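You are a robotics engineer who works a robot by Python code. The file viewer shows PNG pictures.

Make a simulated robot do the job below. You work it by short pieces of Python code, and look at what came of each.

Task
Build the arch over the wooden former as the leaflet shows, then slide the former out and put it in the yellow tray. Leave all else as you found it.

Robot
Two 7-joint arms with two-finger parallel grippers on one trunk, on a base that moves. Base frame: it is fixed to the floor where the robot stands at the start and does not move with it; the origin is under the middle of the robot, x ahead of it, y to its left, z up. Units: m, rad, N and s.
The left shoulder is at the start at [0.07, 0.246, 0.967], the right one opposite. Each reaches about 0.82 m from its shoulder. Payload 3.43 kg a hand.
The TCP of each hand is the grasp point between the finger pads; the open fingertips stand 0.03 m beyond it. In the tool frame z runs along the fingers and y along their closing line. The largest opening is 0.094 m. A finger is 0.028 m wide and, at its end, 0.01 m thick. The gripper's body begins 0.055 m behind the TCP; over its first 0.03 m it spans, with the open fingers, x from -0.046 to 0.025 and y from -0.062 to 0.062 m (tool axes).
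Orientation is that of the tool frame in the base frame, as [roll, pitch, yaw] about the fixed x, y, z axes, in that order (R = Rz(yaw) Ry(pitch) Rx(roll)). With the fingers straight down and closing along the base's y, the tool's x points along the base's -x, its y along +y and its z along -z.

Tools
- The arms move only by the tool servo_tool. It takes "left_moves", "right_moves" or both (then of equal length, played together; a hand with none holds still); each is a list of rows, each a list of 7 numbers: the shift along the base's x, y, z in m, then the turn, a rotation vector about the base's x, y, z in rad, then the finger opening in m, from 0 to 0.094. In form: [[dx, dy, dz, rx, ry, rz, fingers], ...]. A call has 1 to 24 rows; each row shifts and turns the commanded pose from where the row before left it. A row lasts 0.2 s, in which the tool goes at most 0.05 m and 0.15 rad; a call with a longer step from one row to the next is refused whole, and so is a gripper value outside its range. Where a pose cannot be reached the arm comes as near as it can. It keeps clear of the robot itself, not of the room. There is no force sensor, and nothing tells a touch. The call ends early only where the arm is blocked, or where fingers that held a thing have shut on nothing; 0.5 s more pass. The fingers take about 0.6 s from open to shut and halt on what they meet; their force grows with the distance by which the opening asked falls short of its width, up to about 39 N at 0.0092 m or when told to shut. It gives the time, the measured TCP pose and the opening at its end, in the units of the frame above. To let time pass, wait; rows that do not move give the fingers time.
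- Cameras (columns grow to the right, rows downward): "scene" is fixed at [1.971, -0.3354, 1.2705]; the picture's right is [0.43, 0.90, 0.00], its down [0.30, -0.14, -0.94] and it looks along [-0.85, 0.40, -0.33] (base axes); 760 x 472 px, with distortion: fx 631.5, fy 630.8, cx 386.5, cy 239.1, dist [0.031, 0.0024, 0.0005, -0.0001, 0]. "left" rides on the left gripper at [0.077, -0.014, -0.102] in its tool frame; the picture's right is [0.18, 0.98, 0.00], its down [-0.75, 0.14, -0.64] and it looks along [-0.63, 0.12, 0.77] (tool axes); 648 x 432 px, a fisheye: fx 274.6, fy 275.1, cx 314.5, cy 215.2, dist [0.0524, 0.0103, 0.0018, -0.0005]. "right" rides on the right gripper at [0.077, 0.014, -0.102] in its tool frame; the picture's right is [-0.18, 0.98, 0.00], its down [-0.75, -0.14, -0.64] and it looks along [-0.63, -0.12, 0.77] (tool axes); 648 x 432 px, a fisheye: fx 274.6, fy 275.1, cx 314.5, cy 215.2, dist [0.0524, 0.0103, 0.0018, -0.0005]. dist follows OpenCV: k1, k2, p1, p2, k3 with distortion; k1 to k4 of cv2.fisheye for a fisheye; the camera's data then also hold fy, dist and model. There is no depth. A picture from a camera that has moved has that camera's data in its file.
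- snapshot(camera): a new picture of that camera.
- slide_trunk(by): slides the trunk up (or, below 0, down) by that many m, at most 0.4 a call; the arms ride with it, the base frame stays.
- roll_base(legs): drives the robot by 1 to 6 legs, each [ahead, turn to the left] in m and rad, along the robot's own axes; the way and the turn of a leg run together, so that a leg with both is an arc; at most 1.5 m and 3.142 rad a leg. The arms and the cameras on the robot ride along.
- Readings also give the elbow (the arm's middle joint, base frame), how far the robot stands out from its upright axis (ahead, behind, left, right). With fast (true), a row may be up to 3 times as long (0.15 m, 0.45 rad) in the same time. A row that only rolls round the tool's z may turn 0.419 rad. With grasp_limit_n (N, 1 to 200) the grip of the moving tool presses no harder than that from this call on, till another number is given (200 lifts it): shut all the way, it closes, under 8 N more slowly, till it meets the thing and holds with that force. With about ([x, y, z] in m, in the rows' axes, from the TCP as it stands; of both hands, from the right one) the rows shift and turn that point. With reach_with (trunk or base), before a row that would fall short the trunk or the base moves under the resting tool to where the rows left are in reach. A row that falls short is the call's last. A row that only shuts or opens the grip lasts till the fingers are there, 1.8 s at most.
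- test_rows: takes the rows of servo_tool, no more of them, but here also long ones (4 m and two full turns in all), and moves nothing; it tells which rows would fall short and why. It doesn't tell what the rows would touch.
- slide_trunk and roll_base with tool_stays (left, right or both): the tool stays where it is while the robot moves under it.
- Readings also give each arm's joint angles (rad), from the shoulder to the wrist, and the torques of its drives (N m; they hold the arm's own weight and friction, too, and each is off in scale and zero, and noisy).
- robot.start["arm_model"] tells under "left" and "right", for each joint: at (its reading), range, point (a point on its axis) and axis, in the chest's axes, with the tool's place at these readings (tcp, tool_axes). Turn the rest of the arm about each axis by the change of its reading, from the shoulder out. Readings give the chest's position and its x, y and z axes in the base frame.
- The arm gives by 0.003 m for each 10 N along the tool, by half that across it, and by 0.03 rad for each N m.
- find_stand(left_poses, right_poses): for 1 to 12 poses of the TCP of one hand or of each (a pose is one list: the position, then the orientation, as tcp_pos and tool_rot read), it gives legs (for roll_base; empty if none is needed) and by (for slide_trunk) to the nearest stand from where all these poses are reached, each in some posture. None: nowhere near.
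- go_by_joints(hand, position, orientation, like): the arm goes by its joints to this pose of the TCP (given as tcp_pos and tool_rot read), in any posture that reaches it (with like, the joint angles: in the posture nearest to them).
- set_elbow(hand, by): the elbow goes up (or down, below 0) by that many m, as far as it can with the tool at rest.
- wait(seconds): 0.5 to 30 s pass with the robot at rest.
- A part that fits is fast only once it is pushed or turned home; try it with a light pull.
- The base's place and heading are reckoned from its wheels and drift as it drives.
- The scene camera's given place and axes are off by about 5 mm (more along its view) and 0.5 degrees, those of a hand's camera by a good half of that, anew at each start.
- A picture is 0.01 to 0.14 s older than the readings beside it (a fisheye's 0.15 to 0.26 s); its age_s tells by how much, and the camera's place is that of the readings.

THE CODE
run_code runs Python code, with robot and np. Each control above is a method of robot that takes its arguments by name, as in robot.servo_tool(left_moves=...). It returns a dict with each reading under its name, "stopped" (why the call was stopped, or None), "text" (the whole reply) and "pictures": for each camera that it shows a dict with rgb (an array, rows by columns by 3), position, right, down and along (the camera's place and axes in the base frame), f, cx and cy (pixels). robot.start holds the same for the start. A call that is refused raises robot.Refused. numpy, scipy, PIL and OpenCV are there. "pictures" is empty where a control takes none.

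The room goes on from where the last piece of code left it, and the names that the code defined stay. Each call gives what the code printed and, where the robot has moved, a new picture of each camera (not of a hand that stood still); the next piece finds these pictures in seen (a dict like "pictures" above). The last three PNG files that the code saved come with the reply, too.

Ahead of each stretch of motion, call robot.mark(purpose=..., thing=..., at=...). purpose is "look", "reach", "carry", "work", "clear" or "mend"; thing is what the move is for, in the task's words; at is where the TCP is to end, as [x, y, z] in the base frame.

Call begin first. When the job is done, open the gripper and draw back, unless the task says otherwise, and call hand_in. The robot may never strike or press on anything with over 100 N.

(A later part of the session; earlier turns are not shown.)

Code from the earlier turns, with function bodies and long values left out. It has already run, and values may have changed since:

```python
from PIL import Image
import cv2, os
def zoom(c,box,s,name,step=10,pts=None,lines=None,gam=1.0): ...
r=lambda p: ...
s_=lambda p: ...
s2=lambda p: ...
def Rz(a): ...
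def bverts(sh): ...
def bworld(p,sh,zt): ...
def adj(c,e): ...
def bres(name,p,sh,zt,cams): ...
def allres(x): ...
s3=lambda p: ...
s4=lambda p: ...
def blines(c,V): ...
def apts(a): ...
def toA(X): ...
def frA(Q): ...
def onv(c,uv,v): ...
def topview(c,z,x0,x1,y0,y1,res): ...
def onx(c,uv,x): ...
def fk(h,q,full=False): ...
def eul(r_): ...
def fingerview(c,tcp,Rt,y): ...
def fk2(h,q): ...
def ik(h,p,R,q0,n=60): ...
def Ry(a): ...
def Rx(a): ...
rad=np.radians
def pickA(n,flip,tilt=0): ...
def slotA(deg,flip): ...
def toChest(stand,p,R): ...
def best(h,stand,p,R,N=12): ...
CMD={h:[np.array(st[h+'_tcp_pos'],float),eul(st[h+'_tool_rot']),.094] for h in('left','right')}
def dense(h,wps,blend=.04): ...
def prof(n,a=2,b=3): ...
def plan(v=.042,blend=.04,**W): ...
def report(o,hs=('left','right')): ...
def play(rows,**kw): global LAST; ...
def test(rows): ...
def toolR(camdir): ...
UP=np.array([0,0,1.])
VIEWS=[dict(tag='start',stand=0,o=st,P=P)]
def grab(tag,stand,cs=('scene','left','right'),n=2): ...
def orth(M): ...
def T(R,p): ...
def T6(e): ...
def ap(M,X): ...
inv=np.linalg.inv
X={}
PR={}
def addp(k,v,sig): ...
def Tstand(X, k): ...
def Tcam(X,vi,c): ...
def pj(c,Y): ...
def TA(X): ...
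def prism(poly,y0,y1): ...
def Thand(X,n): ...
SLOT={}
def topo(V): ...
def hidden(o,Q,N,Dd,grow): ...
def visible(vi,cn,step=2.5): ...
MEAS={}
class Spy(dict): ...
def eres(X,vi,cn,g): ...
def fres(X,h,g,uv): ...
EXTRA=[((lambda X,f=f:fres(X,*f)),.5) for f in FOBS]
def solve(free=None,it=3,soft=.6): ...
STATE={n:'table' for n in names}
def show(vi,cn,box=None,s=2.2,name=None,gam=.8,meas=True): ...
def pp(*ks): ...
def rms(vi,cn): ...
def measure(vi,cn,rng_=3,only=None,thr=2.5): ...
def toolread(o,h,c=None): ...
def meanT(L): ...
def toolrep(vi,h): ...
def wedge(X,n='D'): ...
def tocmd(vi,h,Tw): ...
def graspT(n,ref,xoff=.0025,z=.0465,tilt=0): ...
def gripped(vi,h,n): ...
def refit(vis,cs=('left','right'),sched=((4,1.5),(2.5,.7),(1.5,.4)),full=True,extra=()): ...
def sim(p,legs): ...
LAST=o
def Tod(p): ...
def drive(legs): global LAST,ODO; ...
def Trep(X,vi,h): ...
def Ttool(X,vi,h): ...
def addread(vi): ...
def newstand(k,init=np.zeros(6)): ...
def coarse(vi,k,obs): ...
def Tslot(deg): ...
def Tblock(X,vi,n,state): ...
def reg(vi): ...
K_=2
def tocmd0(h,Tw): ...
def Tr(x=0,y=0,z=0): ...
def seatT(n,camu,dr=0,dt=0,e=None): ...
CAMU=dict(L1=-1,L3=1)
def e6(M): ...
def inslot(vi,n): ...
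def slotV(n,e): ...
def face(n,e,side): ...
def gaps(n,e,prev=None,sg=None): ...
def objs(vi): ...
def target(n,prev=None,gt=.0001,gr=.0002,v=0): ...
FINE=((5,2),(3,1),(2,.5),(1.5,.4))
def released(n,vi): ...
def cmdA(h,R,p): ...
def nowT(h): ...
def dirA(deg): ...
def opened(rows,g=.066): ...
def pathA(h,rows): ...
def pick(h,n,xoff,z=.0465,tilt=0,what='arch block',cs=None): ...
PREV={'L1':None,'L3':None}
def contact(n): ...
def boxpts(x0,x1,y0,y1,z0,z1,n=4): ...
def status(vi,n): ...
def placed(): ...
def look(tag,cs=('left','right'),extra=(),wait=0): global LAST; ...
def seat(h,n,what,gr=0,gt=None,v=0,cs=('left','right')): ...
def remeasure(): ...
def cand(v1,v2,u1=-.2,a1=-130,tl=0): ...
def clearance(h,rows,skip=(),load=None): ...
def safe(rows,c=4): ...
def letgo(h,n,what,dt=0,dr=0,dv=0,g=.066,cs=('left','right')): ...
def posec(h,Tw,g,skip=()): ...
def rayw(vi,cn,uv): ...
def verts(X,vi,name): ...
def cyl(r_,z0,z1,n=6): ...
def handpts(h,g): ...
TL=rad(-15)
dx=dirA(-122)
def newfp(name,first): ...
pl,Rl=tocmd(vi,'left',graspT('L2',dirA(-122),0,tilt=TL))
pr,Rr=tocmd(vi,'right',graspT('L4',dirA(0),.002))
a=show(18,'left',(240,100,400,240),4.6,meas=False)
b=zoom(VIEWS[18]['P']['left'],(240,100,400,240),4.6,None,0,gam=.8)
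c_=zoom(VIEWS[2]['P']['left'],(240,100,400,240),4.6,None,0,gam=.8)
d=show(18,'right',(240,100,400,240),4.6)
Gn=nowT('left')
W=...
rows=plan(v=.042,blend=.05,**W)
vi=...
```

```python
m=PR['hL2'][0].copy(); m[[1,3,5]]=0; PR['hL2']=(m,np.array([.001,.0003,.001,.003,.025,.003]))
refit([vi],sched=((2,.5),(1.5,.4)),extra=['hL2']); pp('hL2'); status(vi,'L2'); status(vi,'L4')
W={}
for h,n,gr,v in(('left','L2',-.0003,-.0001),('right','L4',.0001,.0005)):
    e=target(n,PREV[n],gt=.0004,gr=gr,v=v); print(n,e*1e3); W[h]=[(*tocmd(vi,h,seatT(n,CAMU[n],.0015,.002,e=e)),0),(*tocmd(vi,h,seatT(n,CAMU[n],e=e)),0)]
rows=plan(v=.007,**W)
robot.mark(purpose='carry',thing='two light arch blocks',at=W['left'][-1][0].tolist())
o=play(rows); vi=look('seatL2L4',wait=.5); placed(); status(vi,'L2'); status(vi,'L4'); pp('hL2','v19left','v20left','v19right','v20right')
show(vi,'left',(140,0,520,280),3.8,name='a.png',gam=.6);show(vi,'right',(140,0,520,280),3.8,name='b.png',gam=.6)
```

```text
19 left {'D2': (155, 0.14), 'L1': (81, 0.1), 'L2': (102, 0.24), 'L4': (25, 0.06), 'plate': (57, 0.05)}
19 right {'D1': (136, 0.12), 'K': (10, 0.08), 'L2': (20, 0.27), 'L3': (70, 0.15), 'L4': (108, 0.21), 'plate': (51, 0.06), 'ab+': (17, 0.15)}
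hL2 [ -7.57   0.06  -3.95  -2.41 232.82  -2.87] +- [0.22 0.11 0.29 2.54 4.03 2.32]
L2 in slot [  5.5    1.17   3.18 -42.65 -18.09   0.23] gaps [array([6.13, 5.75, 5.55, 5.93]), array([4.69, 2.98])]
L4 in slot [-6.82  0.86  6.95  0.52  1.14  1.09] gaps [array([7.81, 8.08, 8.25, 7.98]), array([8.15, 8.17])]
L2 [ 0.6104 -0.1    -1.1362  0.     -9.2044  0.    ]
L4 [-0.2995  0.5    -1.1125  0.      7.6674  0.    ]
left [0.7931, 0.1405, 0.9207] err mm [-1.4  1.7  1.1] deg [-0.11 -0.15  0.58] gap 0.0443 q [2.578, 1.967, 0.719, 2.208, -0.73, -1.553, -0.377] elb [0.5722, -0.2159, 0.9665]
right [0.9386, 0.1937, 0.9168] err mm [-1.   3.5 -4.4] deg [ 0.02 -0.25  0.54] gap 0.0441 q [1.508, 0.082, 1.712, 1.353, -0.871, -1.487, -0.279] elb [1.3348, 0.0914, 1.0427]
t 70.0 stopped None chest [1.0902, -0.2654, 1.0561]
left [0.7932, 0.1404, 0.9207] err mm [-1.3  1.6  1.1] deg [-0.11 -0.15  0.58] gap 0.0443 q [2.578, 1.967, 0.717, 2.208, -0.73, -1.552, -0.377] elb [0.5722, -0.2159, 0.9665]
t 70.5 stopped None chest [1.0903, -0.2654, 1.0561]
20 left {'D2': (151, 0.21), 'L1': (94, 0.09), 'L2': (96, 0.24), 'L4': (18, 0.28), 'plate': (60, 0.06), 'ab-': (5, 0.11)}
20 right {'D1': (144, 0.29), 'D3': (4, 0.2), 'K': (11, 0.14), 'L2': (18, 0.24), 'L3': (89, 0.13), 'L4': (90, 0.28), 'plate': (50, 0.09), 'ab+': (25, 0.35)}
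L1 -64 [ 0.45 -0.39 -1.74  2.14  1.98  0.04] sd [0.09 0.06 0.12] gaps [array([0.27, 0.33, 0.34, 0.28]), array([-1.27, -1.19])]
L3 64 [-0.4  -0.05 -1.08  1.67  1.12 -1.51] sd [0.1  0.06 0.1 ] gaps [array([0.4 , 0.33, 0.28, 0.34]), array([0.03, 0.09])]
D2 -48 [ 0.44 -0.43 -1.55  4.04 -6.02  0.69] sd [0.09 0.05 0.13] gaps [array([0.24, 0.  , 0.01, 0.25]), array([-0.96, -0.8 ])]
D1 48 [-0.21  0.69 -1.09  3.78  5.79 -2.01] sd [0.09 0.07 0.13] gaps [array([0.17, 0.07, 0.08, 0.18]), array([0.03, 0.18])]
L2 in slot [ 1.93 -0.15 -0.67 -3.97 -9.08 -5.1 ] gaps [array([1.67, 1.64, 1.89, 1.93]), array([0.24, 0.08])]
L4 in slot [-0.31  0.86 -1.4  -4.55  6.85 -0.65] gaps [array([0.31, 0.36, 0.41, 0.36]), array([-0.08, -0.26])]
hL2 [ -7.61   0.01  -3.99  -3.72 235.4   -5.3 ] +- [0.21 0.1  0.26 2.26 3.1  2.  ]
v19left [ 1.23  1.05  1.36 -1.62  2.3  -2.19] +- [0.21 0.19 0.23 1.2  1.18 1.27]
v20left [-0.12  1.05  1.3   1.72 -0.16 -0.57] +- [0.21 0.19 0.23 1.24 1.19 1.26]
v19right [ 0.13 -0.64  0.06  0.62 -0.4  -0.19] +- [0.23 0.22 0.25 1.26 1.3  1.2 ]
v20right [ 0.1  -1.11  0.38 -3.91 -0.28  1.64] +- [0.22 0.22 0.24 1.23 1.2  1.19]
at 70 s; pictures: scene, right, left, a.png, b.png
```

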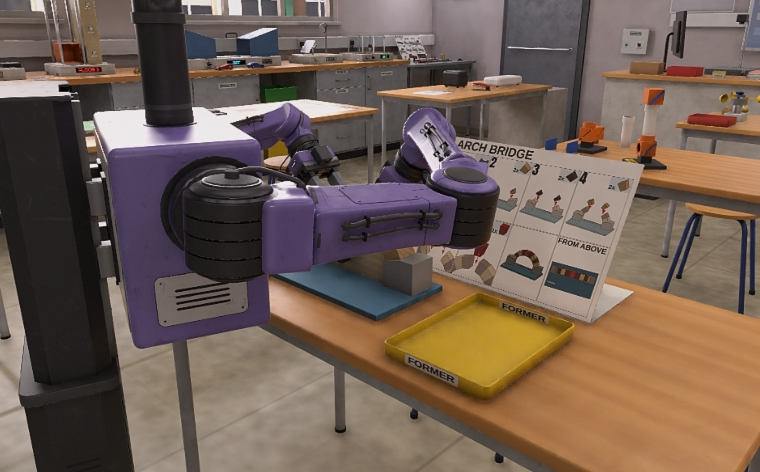

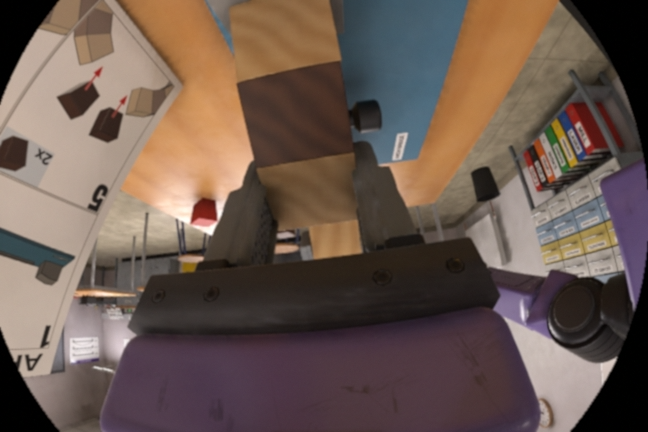

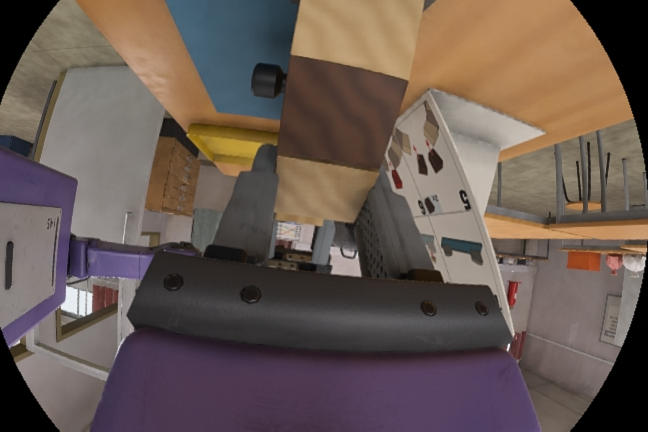

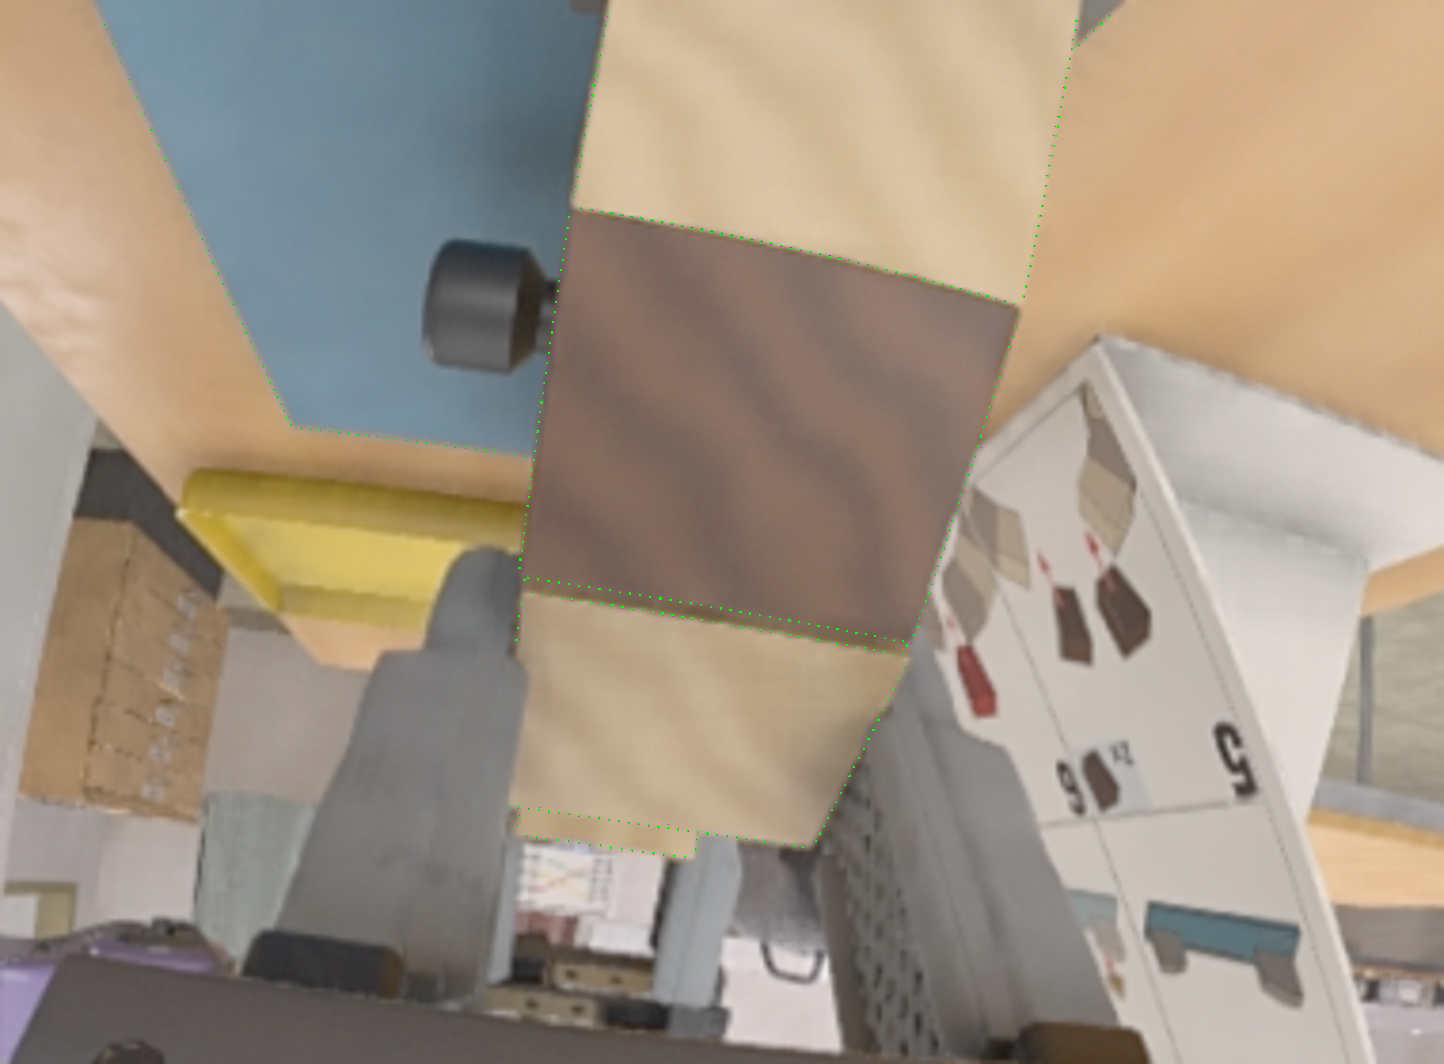

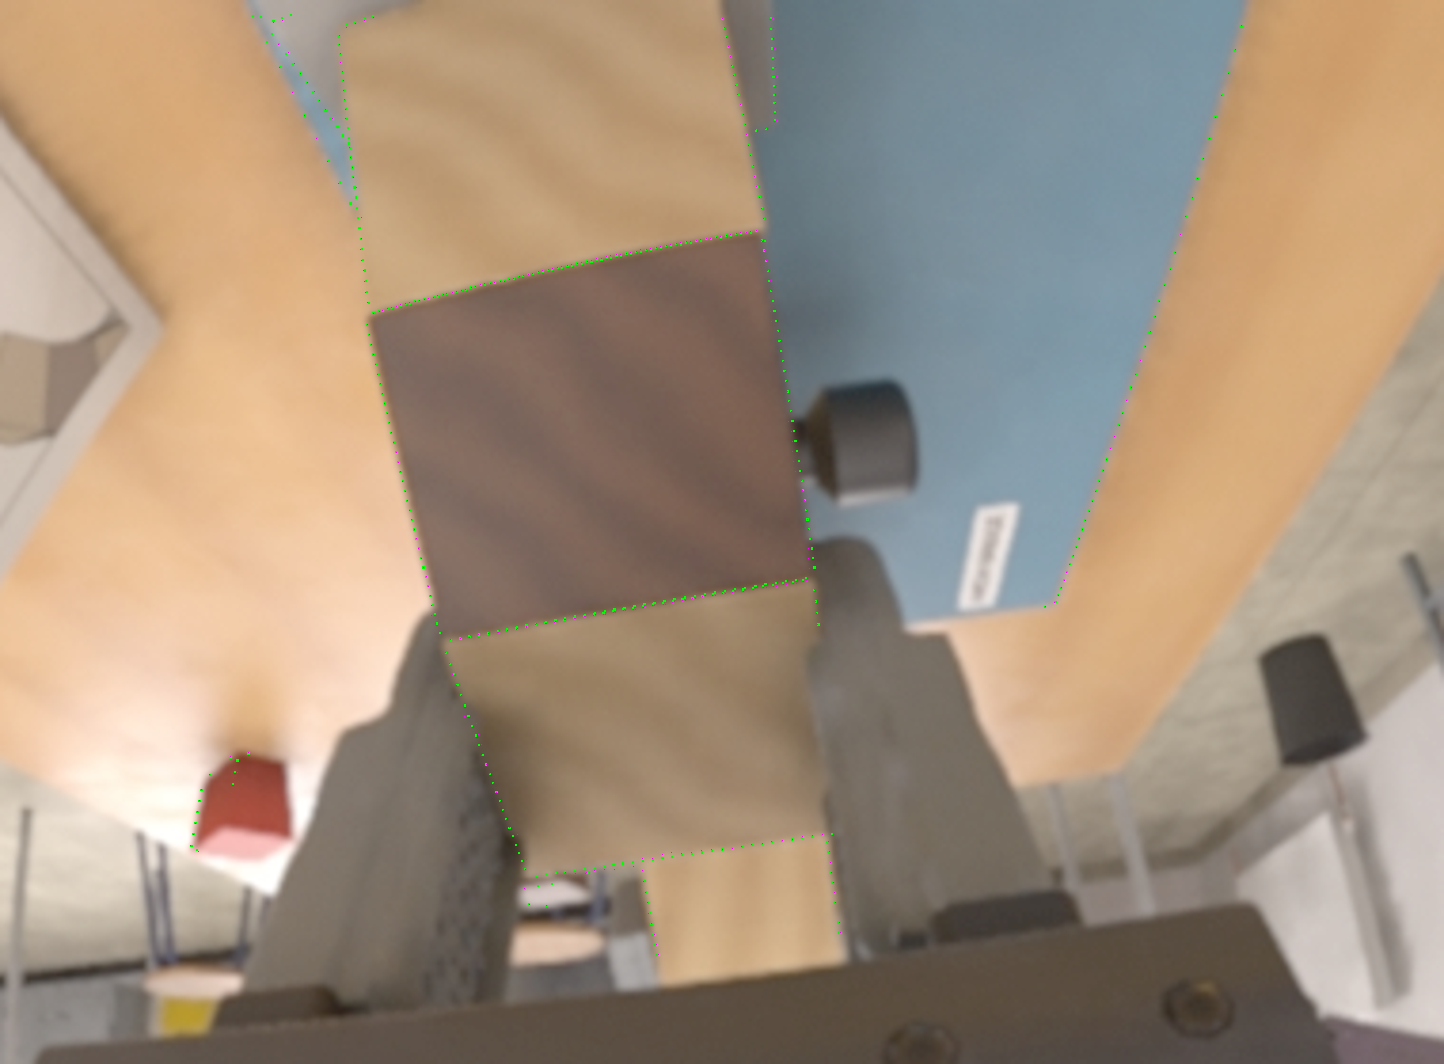

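```python
vi=20; rows={}
for h,n,d in(('left','L2',[-.0016,0,-.0004]),('right','L4',[0,0,0])):
    dw=(inv(Tstand(X,K_))@TA(X)@Tslot(SLOT[n]))[:3,:3]@np.array(d); rows[h]=np.array([[*dw,0,0,0,0],[0]*7,[0,0,0,0,0,0,.066]],float)
    e=inslot(vi,n); e[:3]+=d; addp('p'+n,e,[.001,.001,.0012,.006,.008,.008]); STATE[n]='p'+n; contact(n)
robot.mark(purpose='clear',thing='two light arch blocks',at=CMD['left'][0].tolist())
o=play(rows); vi=look('openL2L4',extra=['pL2','pL4']); placed()
show(vi,'left',(140,0,520,280),3.8,name='a.png',gam=.6);show(vi,'right',(140,0,520,280),3.8,name='b.png',gam=.6)
def pointR(az,pitch):  # tool z toward azimuth az, pitch below level, camera on top
    z=np.array([np.cos(rad(az))*np.cos(rad(pitch)),np.sin(rad(az))*np.cos(rad(pitch)),-np.sin(rad(pitch))]); y=np.array([np.sin(rad(az)),-np.cos(rad(az)),0]); return np.c_[np.cross(y,z),y,z]
def chestT(dz=0): return T(orth(np.array(LAST['chest axes']).T),np.array(LAST['chest position'])+dz*UP)
def follow(h,wps,dzs):
    q=np.array(LAST[h+'_joint angles']); p0,R0_=CMD[h][:2]; z0=0
    for (p,R),dz in zip(wps,dzs):
        rv=cv2.Rodrigues(R@R0_.T)[0].ravel(); em=0
        for t in np.linspace(0,1,25)[1:]:
            M=inv(chestT(z0+(dz-z0)*t))@T(cv2.Rodrigues(rv*t)[0]@R0_,p0+(p-p0)*t); q,e=ik(h,M[:3,3],M[:3,:3],q); em=max(em,e)
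        print(q.round(2),'err',round(em,4),'turn',round(np.linalg.norm(rv),2),'elbow A',ap(inv(TA(X))@Tstand(X,K_)@chestT(dz),fk2(h,q)[2][3]).round(2)); p0,R0_,z0=p,R,dz
for mid in(70,-90):
    print(mid); follow('right',[cmdA('right',Rz(rad(-20))@Ry(rad(50))@toolR(rad(mid)),[.15,-.08,.2]),cmdA('right',pointR(135,5),[.12,-.125,.13]),cmdA('right',pointR(90,22),[0,-.06,.06]),cmdA('right',pointR(90,22),[0,-.13,.06]),cmdA('right',pointR(50,60),[.22,-.16,.17]),cmdA('right',pointR(0,112),[.36,-.08,.09])],[0,0,.14,.14,.14,.14])
```

```text
left [0.7928, 0.1405, 0.9202] err mm [-0.6  2.1  1.8] deg [-0.16 -0.17  0.65] gap 0.0664 q [2.574, 1.974, 0.721, 2.208, -0.731, -1.555, -0.379] elb [0.5696, -0.2137, 0.9623]
right [0.9388, 0.1923, 0.9193] err mm [-0.8  2.1 -1.9] deg [-0.15 -0.37  0.61] gap 0.0662 q [1.508, 0.084, 1.712, 1.353, -0.867, -1.487, -0.279] elb [1.3412, 0.0894, 1.0404]
t 71.6 stopped None chest [1.0904, -0.2654, 1.0561]
21 left {'D2': (154, 0.26), 'L1': (98, 0.11), 'L2': (109, 0.17), 'L4': (22, 0.15), 'plate': (61, 0.05), 'ab-': (11, 0.08)}
21 right {'D1': (144, 0.17), 'D3': (4, 0.25), 'L2': (20, 0.18), 'L3': (91, 0.13), 'L4': (113, 0.15), 'plate': (47, 0.19), 'ab+': (26, 0.14)}
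L1 -64 [ 0.46 -0.39 -1.74  1.4   1.05  0.12] sd [0.09 0.06 0.11] gaps [array([0.28, 0.34, 0.34, 0.29]), array([-1.27, -1.22])]
L3 64 [-0.44 -0.07 -1.12  0.38  2.03 -1.27] sd [0.09 0.06 0.1 ] gaps [array([0.43, 0.36, 0.3 , 0.38]), array([0.02, 0.03])]
D2 -48 [ 0.45 -0.44 -1.49  3.81 -6.21  0.37] sd [0.09 0.05 0.12] gaps [array([0.26, 0.01, 0.03, 0.28]), array([-0.91, -0.76])]
D1 48 [-0.26  0.67 -1.06  3.65  6.31 -1.78] sd [0.08 0.07 0.12] gaps [array([0.19, 0.06, 0.06, 0.19]), array([0.06, 0.21])]
L2 -32 [ 0.51 -0.97 -1.39 -1.96 -3.35  2.36] sd [0.14 0.09 0.17] gaps [array([0.23, 0.41, 0.33, 0.16]), array([-0.52, -0.6 ])]
L4 32 [-0.19  0.59 -1.14 -4.32  6.34 -1.2 ] sd [0.14 0.12 0.19] gaps [array([0.2 , 0.25, 0.27, 0.22]), array([ 0.16, -0.01])]
70
[ 1.23  0.6   2.    2.06 -1.2  -1.22 -1.12] err 0.0002 turn 1.02 elbow A [ 0.54 -0.33  0.22]
[ 0.46  0.71  2.    2.37 -2.86 -0.46 -2.47] err 0.0 turn 1.85 elbow A [ 0.52 -0.45  0.09]
[-0.37 -0.4   2.57  1.69 -2.86 -0.64 -3.  ] err 0.1805 turn 0.84 elbow A [ 0.18 -0.53  0.19]
[-0.58 -0.28  2.55  1.89 -2.86 -0.69 -3.  ] err 0.2171 turn 0.0 elbow A [ 0.19 -0.59  0.19]
[-0.05 -0.07  2.26  2.24 -2.7  -2.59 -1.2 ] err 0.2146 turn 0.95 elbow A [ 0.28 -0.48  0.15]
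[ 0.48  0.47  2.56  1.66 -1.38 -2.12 -0.55] err 0.0001 turn 1.24 elbow A [ 0.48 -0.41  0.21]
-90
[ 1.78  0.67  1.45  2.06 -0.96 -0.77  1.44] err 0.0 turn 1.86 elbow A [ 0.55 -0.33  0.34]
[ 1.54  0.67  1.06  2.37 -0.93  0.77  1.83] err 0.0 turn 1.86 elbow A [ 0.56 -0.33  0.27]
[ 0.94 -0.24  1.09  1.41 -0.76  1.7   1.37] err 0.0 turn 0.84 elbow A [ 0.31 -0.27  0.26]
[ 0.94 -0.24  0.99  1.58 -0.88  1.96  1.31] err 0.0 turn 0.0 elbow A [ 0.31 -0.27  0.26]
[ 1.15  0.39  1.54  2.24 -0.3   2.5   1.08] err 0.0 turn 0.95 elbow A [ 0.49 -0.3   0.32]
[0.51 0.51 2.52 1.66 0.38 2.06 1.18] err 0.0 turn 1.24 elbow A [ 0.49 -0.41  0.22]
at 72 s; pictures: scene, right, left, a.png, b.png
```

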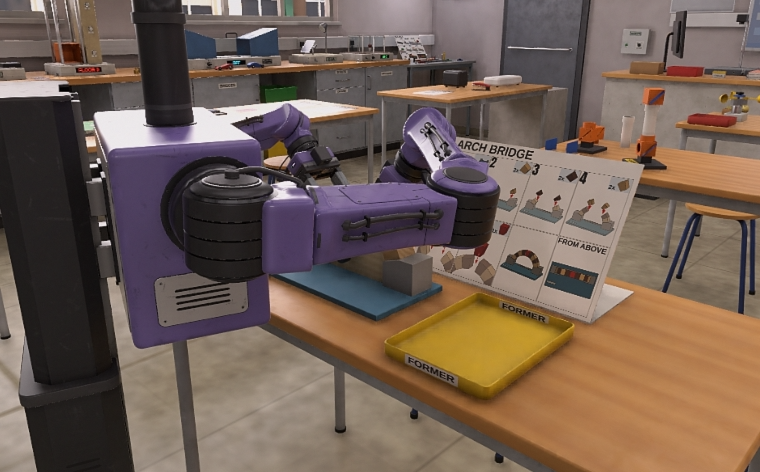

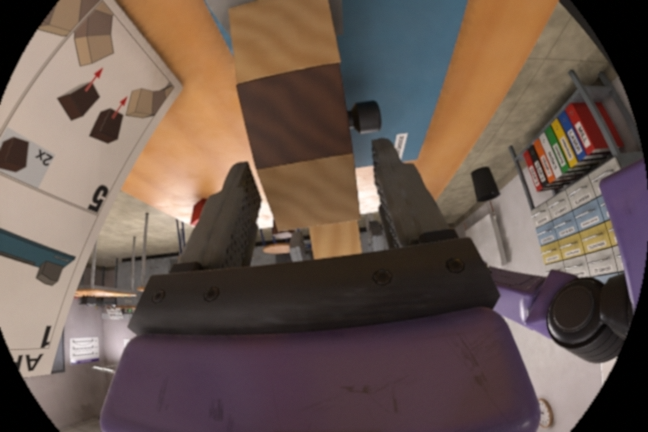

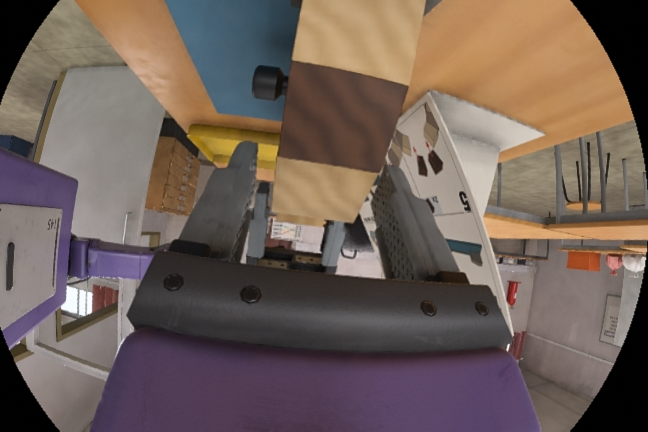

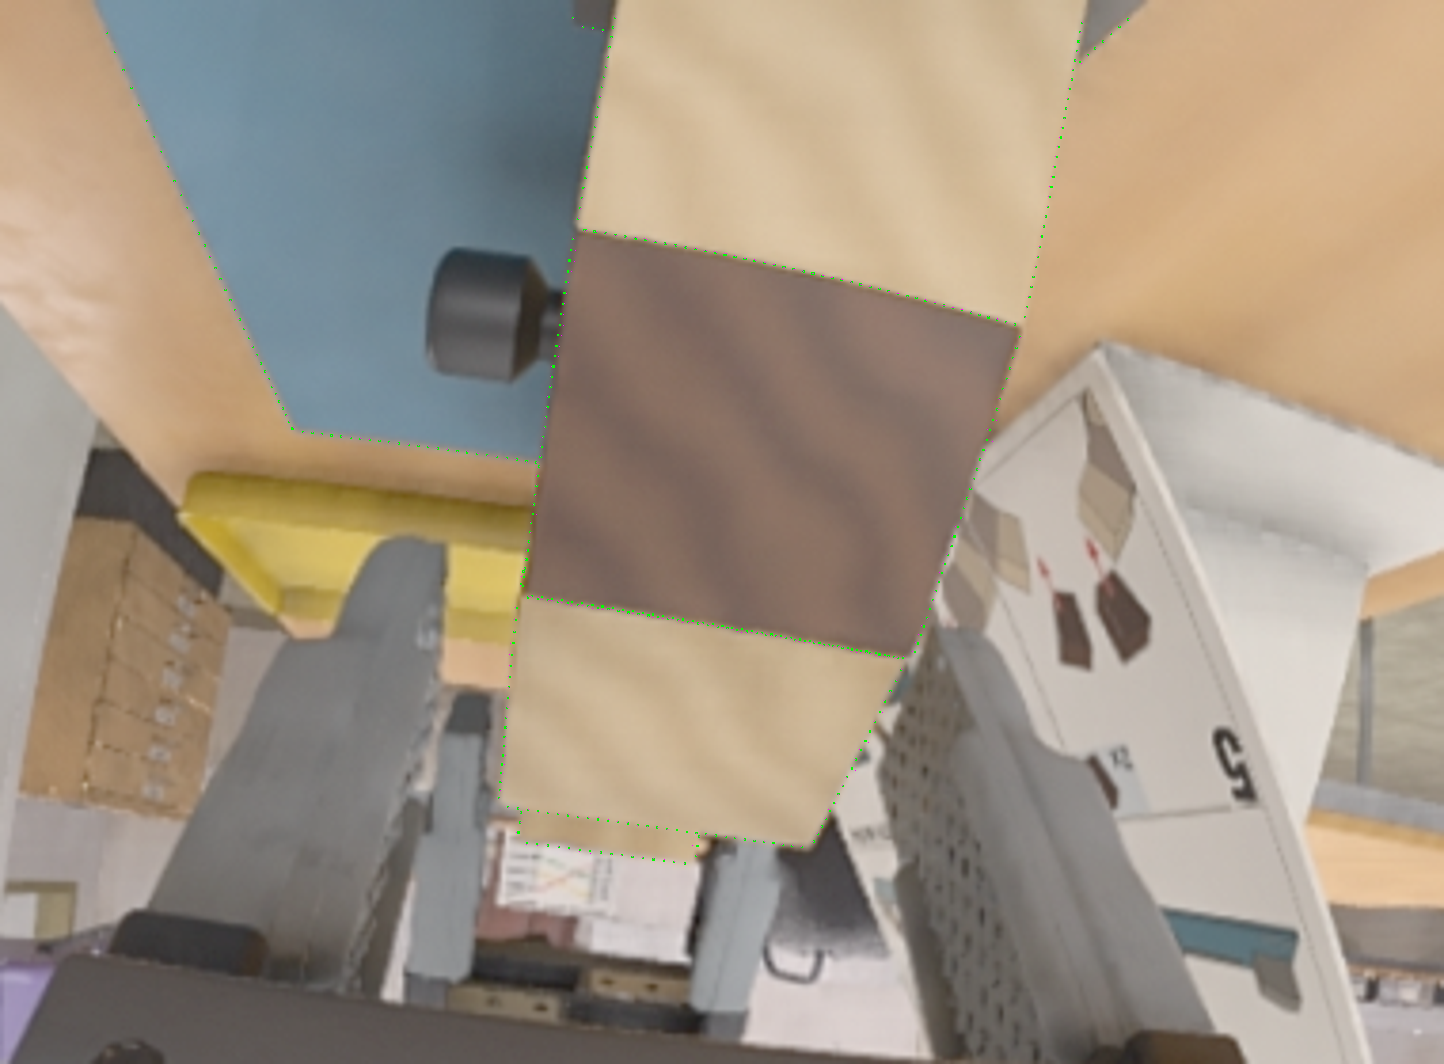

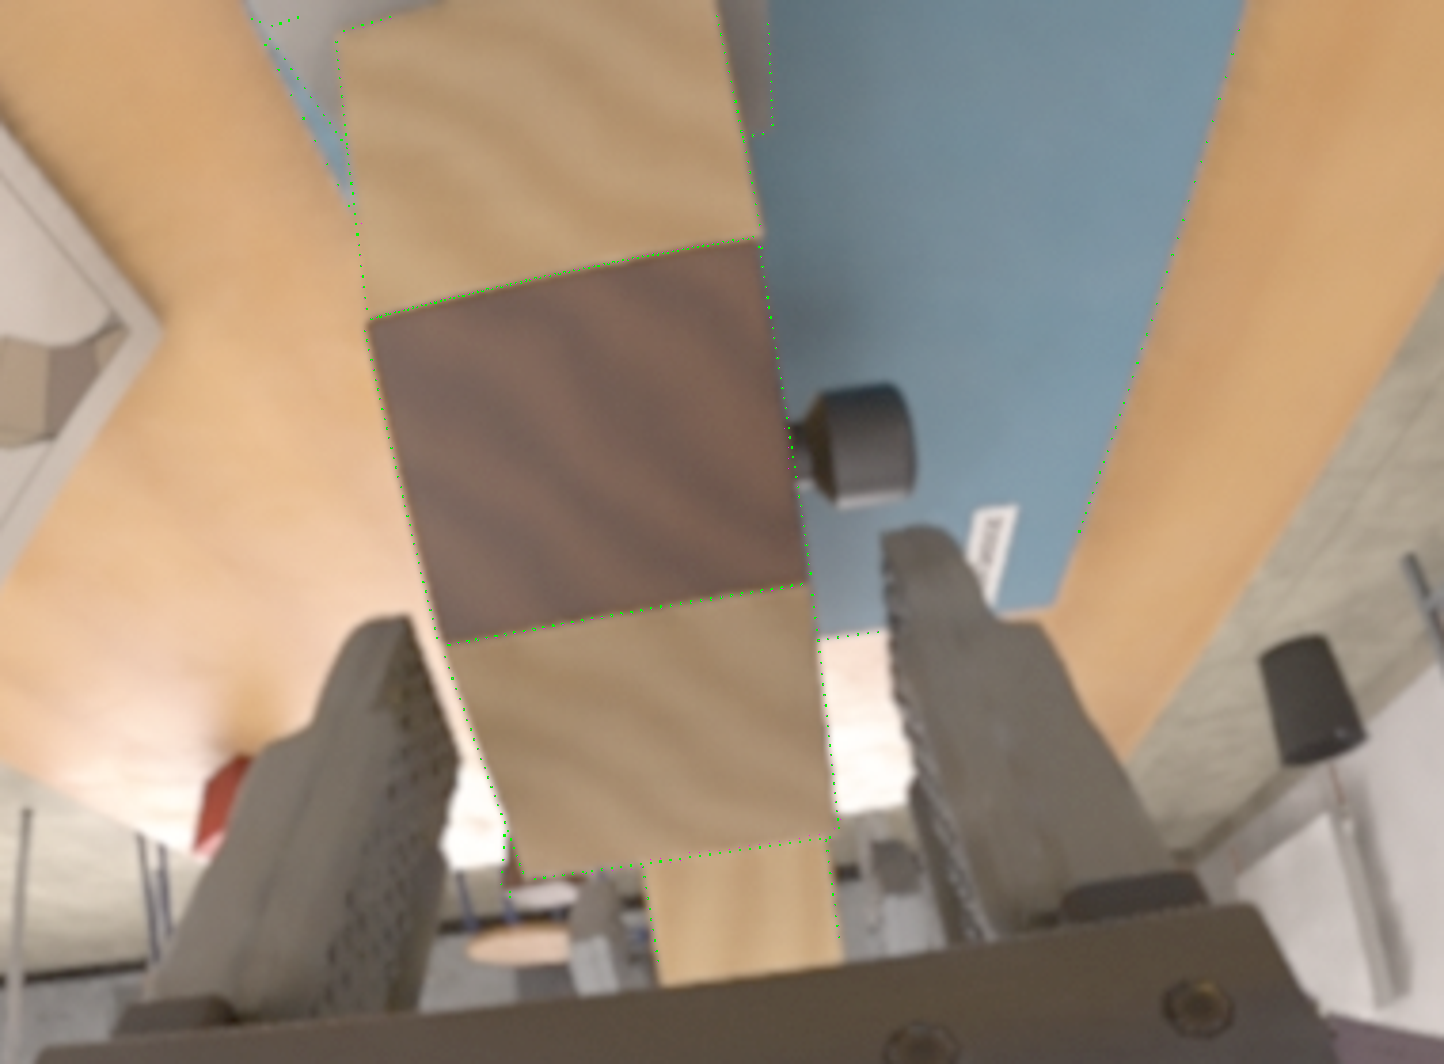

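```python
G=graspT('D3',dirA(-78),.003)
Rmid=Rz(rad(-25))@Ry(rad(50))@toolR(rad(-85))
W={'left':[(*tocmd0('left',seatT('L2',-1,.06,-.006)),.066),(*tocmd0('left',Tr(0,0,.085)@G),.07),(*tocmd0('left',Tr(0,0,.04)@G),.07)],
   'right':[(*tocmd0('right',seatT('L4',1,.068,0)),.066),(*cmdA('right',Rmid,[.16,-.11,.2]),.075)]}
rows=plan(v=.047,blend=.05,**W)
if safe(rows):
    robot.mark(purpose='reach',thing='dark arch block',at=tocmd0('left',G)[0].tolist())
    o=play(rows); vi=look('preD3'); placed()
    show(vi,'right',name='b.png')
```

```text
19 rows: every row is in reach
left clearance D2:10 L2:10 D2:25 L1:39 L1:43 L1:47 L1:58 L2:63 ab-:68 ab-:64 ab-:64 ab-:72 D3:71 D3:68 D3:64 D3:61 D3:48 D3:26 D3:15
right clearance D1:10 L4:10 D1:20 D1:34 D1:36 D1:37 L3:38 L3:39 L3:39 L3:41 L3:43 L4:43 L4:43 L4:45 L4:47 L4:50 L4:59 D1:64 D1:65
left [0.4409, 0.1622, 0.8455] err mm [-0.6  0.1  1.7] deg [-0.13  0.37  0.73] gap 0.0692 q [2.094, 1.564, 0.983, 1.281, -0.976, -1.827, 0.866] elb [0.5537, -0.1523, 1.0543]
right [1.0551, 0.1156, 0.9612] err mm [ 0.1  1.3 -2.1] deg [0.52 0.01 0.46] gap 0.075 q [1.827, 0.771, 1.41, 2.22, -1.141, -0.707, 1.546] elb [1.5241, 0.0189, 1.1116]
t 75.7 stopped None chest [1.0886, -0.2645, 1.0569]
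22 left {'D3': (126, 0.17), 'D4': (32, 0.13), 'K': (102, 0.09)}
22 right {'D1': (68, 0.15), 'D2': (25, 0.09), 'D3': (24, 0.2), 'K': (12, 0.06), 'L1': (22, 0.12), 'L2': (48, 0.11), 'L3': (70, 0.22), 'L4': (63, 0.06), 'plate': (52, 0.11), 'ab-': (55, 0.11), 'ab+': (47, 0.35), 'former': (67, 0.24)}
L1 -64 [ 0.47 -0.42 -1.68  0.43  0.85  0.25] sd [0.08 0.05 0.11] gaps [array([0.3 , 0.35, 0.34, 0.3 ]), array([-1.17, -1.16])]
L3 64 [-0.47 -0.05 -1.11  1.13  0.86 -1.52] sd [0.09 0.06 0.1 ] gaps [array([0.44, 0.41, 0.35, 0.38]), array([-0.03,  0.02])]
D2 -48 [ 0.45 -0.44 -1.43  3.94 -6.32  0.04] sd [0.08 0.05 0.11] gaps [array([0.25, 0.  , 0.04, 0.29]), array([-0.84, -0.68])]
D1 48 [-0.31  0.67 -1.    3.46  4.97 -2.  ] sd [0.08 0.06 0.12] gaps [array([0.21, 0.09, 0.09, 0.21]), array([0.09, 0.23])]
L2 -32 [ 0.53 -0.98 -1.47 -2.04 -2.71  1.75] sd [0.12 0.08 0.12] gaps [array([0.23, 0.43, 0.37, 0.17]), array([-0.59, -0.67])]
L4 32 [-0.18  0.61 -1.1  -2.68  4.73 -0.65] sd [0.1  0.1  0.14] gaps [array([0.13, 0.19, 0.26, 0.2 ]), array([0.14, 0.03])]
at 76 s; pictures: scene, right, left, b.png
```

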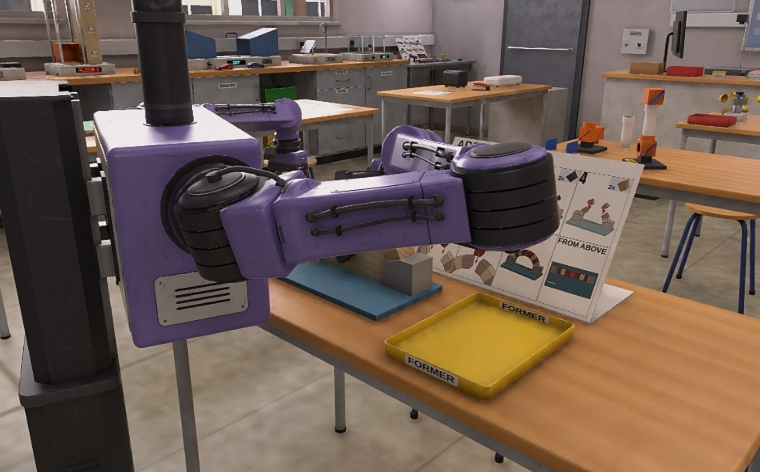

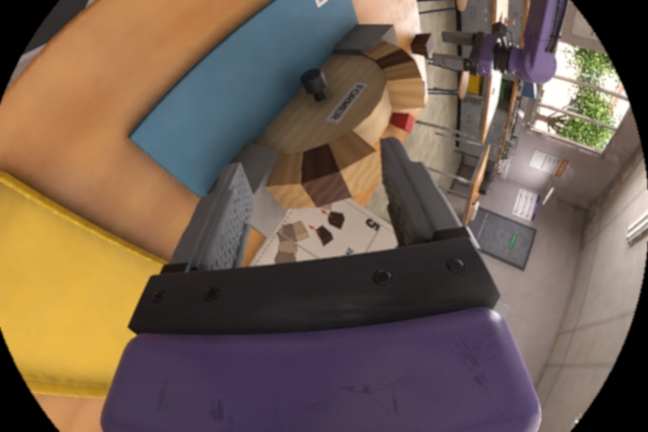

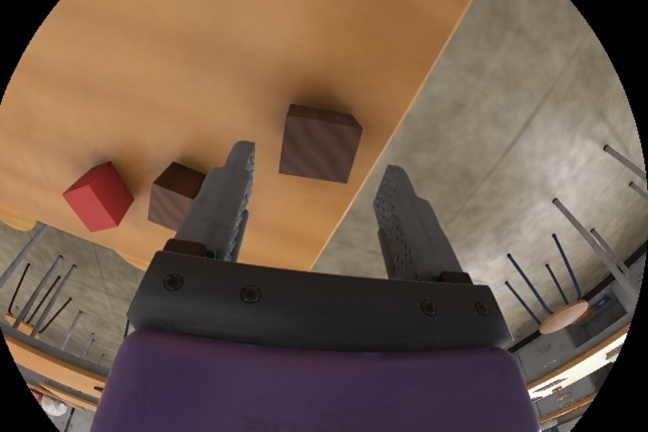

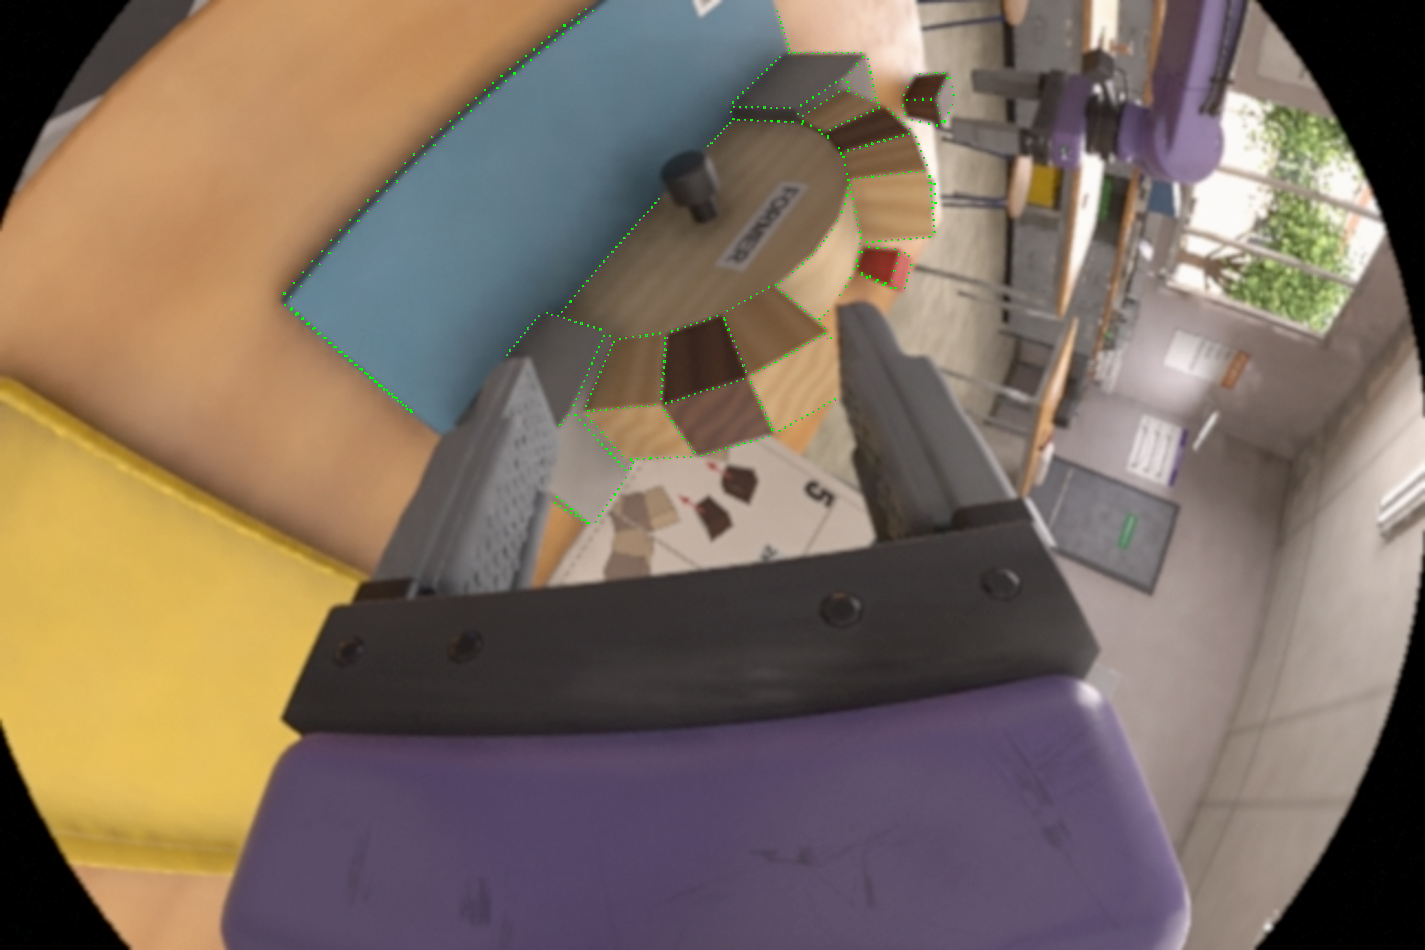

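```python
o=pick('left','D3',.003,what='dark arch block')
n='D3'; SLOT[n]=-16; CAMU[n]=-1; PREV[n]='L2'
W={'left':[(CMD['left'][0]+.075*UP,CMD['left'][1],0),(*tocmd0('left',Tr(*(dirA(90)*.03))@seatT(n,-1,.08,-.06)),0),(*tocmd0('left',seatT(n,-1,.058,.014)),0),(*tocmd0('left',seatT(n,-1,.006,.006)),0)],
   'right':[(*cmdA('right',pointR(135,5),[.12,-.125,.13]),.07)]}
rows=plan(v=.047,blend=.05,**W); print(safe(rows))
```

```text
delta [ 0.0005 -0.0003 -0.0452]
left [0.4423, 0.1632, 0.8006] err mm [0.3 1.4 1.9] deg [-0.25  0.37  0.46] gap 0.0487 q [2.025, 1.539, 0.904, 1.264, -1.002, -1.644, 0.78] elb [0.5579, -0.1495, 1.0548]
t 78.1 stopped None chest [1.0886, -0.2645, 1.0569]
23 left {'D3': (168, 0.22), 'D4': (36, 0.08), 'K': (120, 0.1)}
hD3 [-2.01 -0.13  4.79 -0.13 -1.09  1.04] +- [0.18 0.1  0.26 2.39 2.48 2.43]
20 rows: every row is in reach
left clearance D4:37 D4:37 D4:42 D4:51 D4:58 D4:63 D4:67 ab-:72 ab-:60 ab-:59 ab-:63 L2:58 L1:51 L1:44 D2:42 D2:32 L2:18 L2:12 L2:10 L2:6
right clearance D1:65 D1:64 D1:62 D1:61 D1:59 D1:57 D1:54 L4:51 L3:49 L3:46 L3:41 L3:40 L3:40 L3:40 L3:41 L3:43 L3:44 ab+:41 ab+:40 ab+:41
True
at 78 s; pictures: scene, left
```

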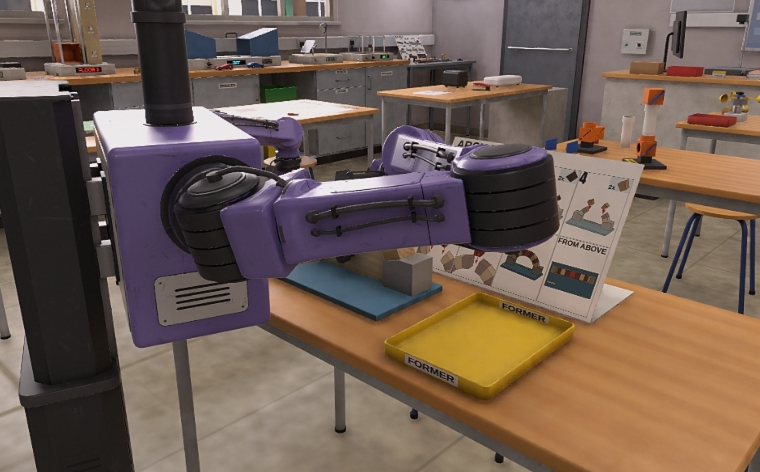

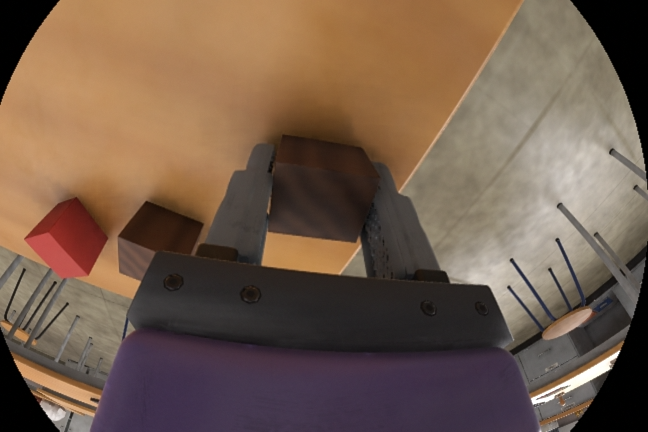

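```python
a=show(23,'left',(240,120,400,260),4.6,meas=False,gam=.6); b=zoom(VIEWS[23]['P']['left'],(240,120,400,260),4.6,None,0,gam=.6)
c_=zoom(VIEWS[21]['P']['left'],(230,170,330,270),7.36,None,0,gam=.7); d=zoom(VIEWS[22]['P']['left'],(190,130,290,230),7.36,None,0,gam=.7)
Image.fromarray(np.vstack([np.hstack([a,b]),np.hstack([c_,d])])).save('a.png')
```

```text
at 78 s; pictures: a.png
```

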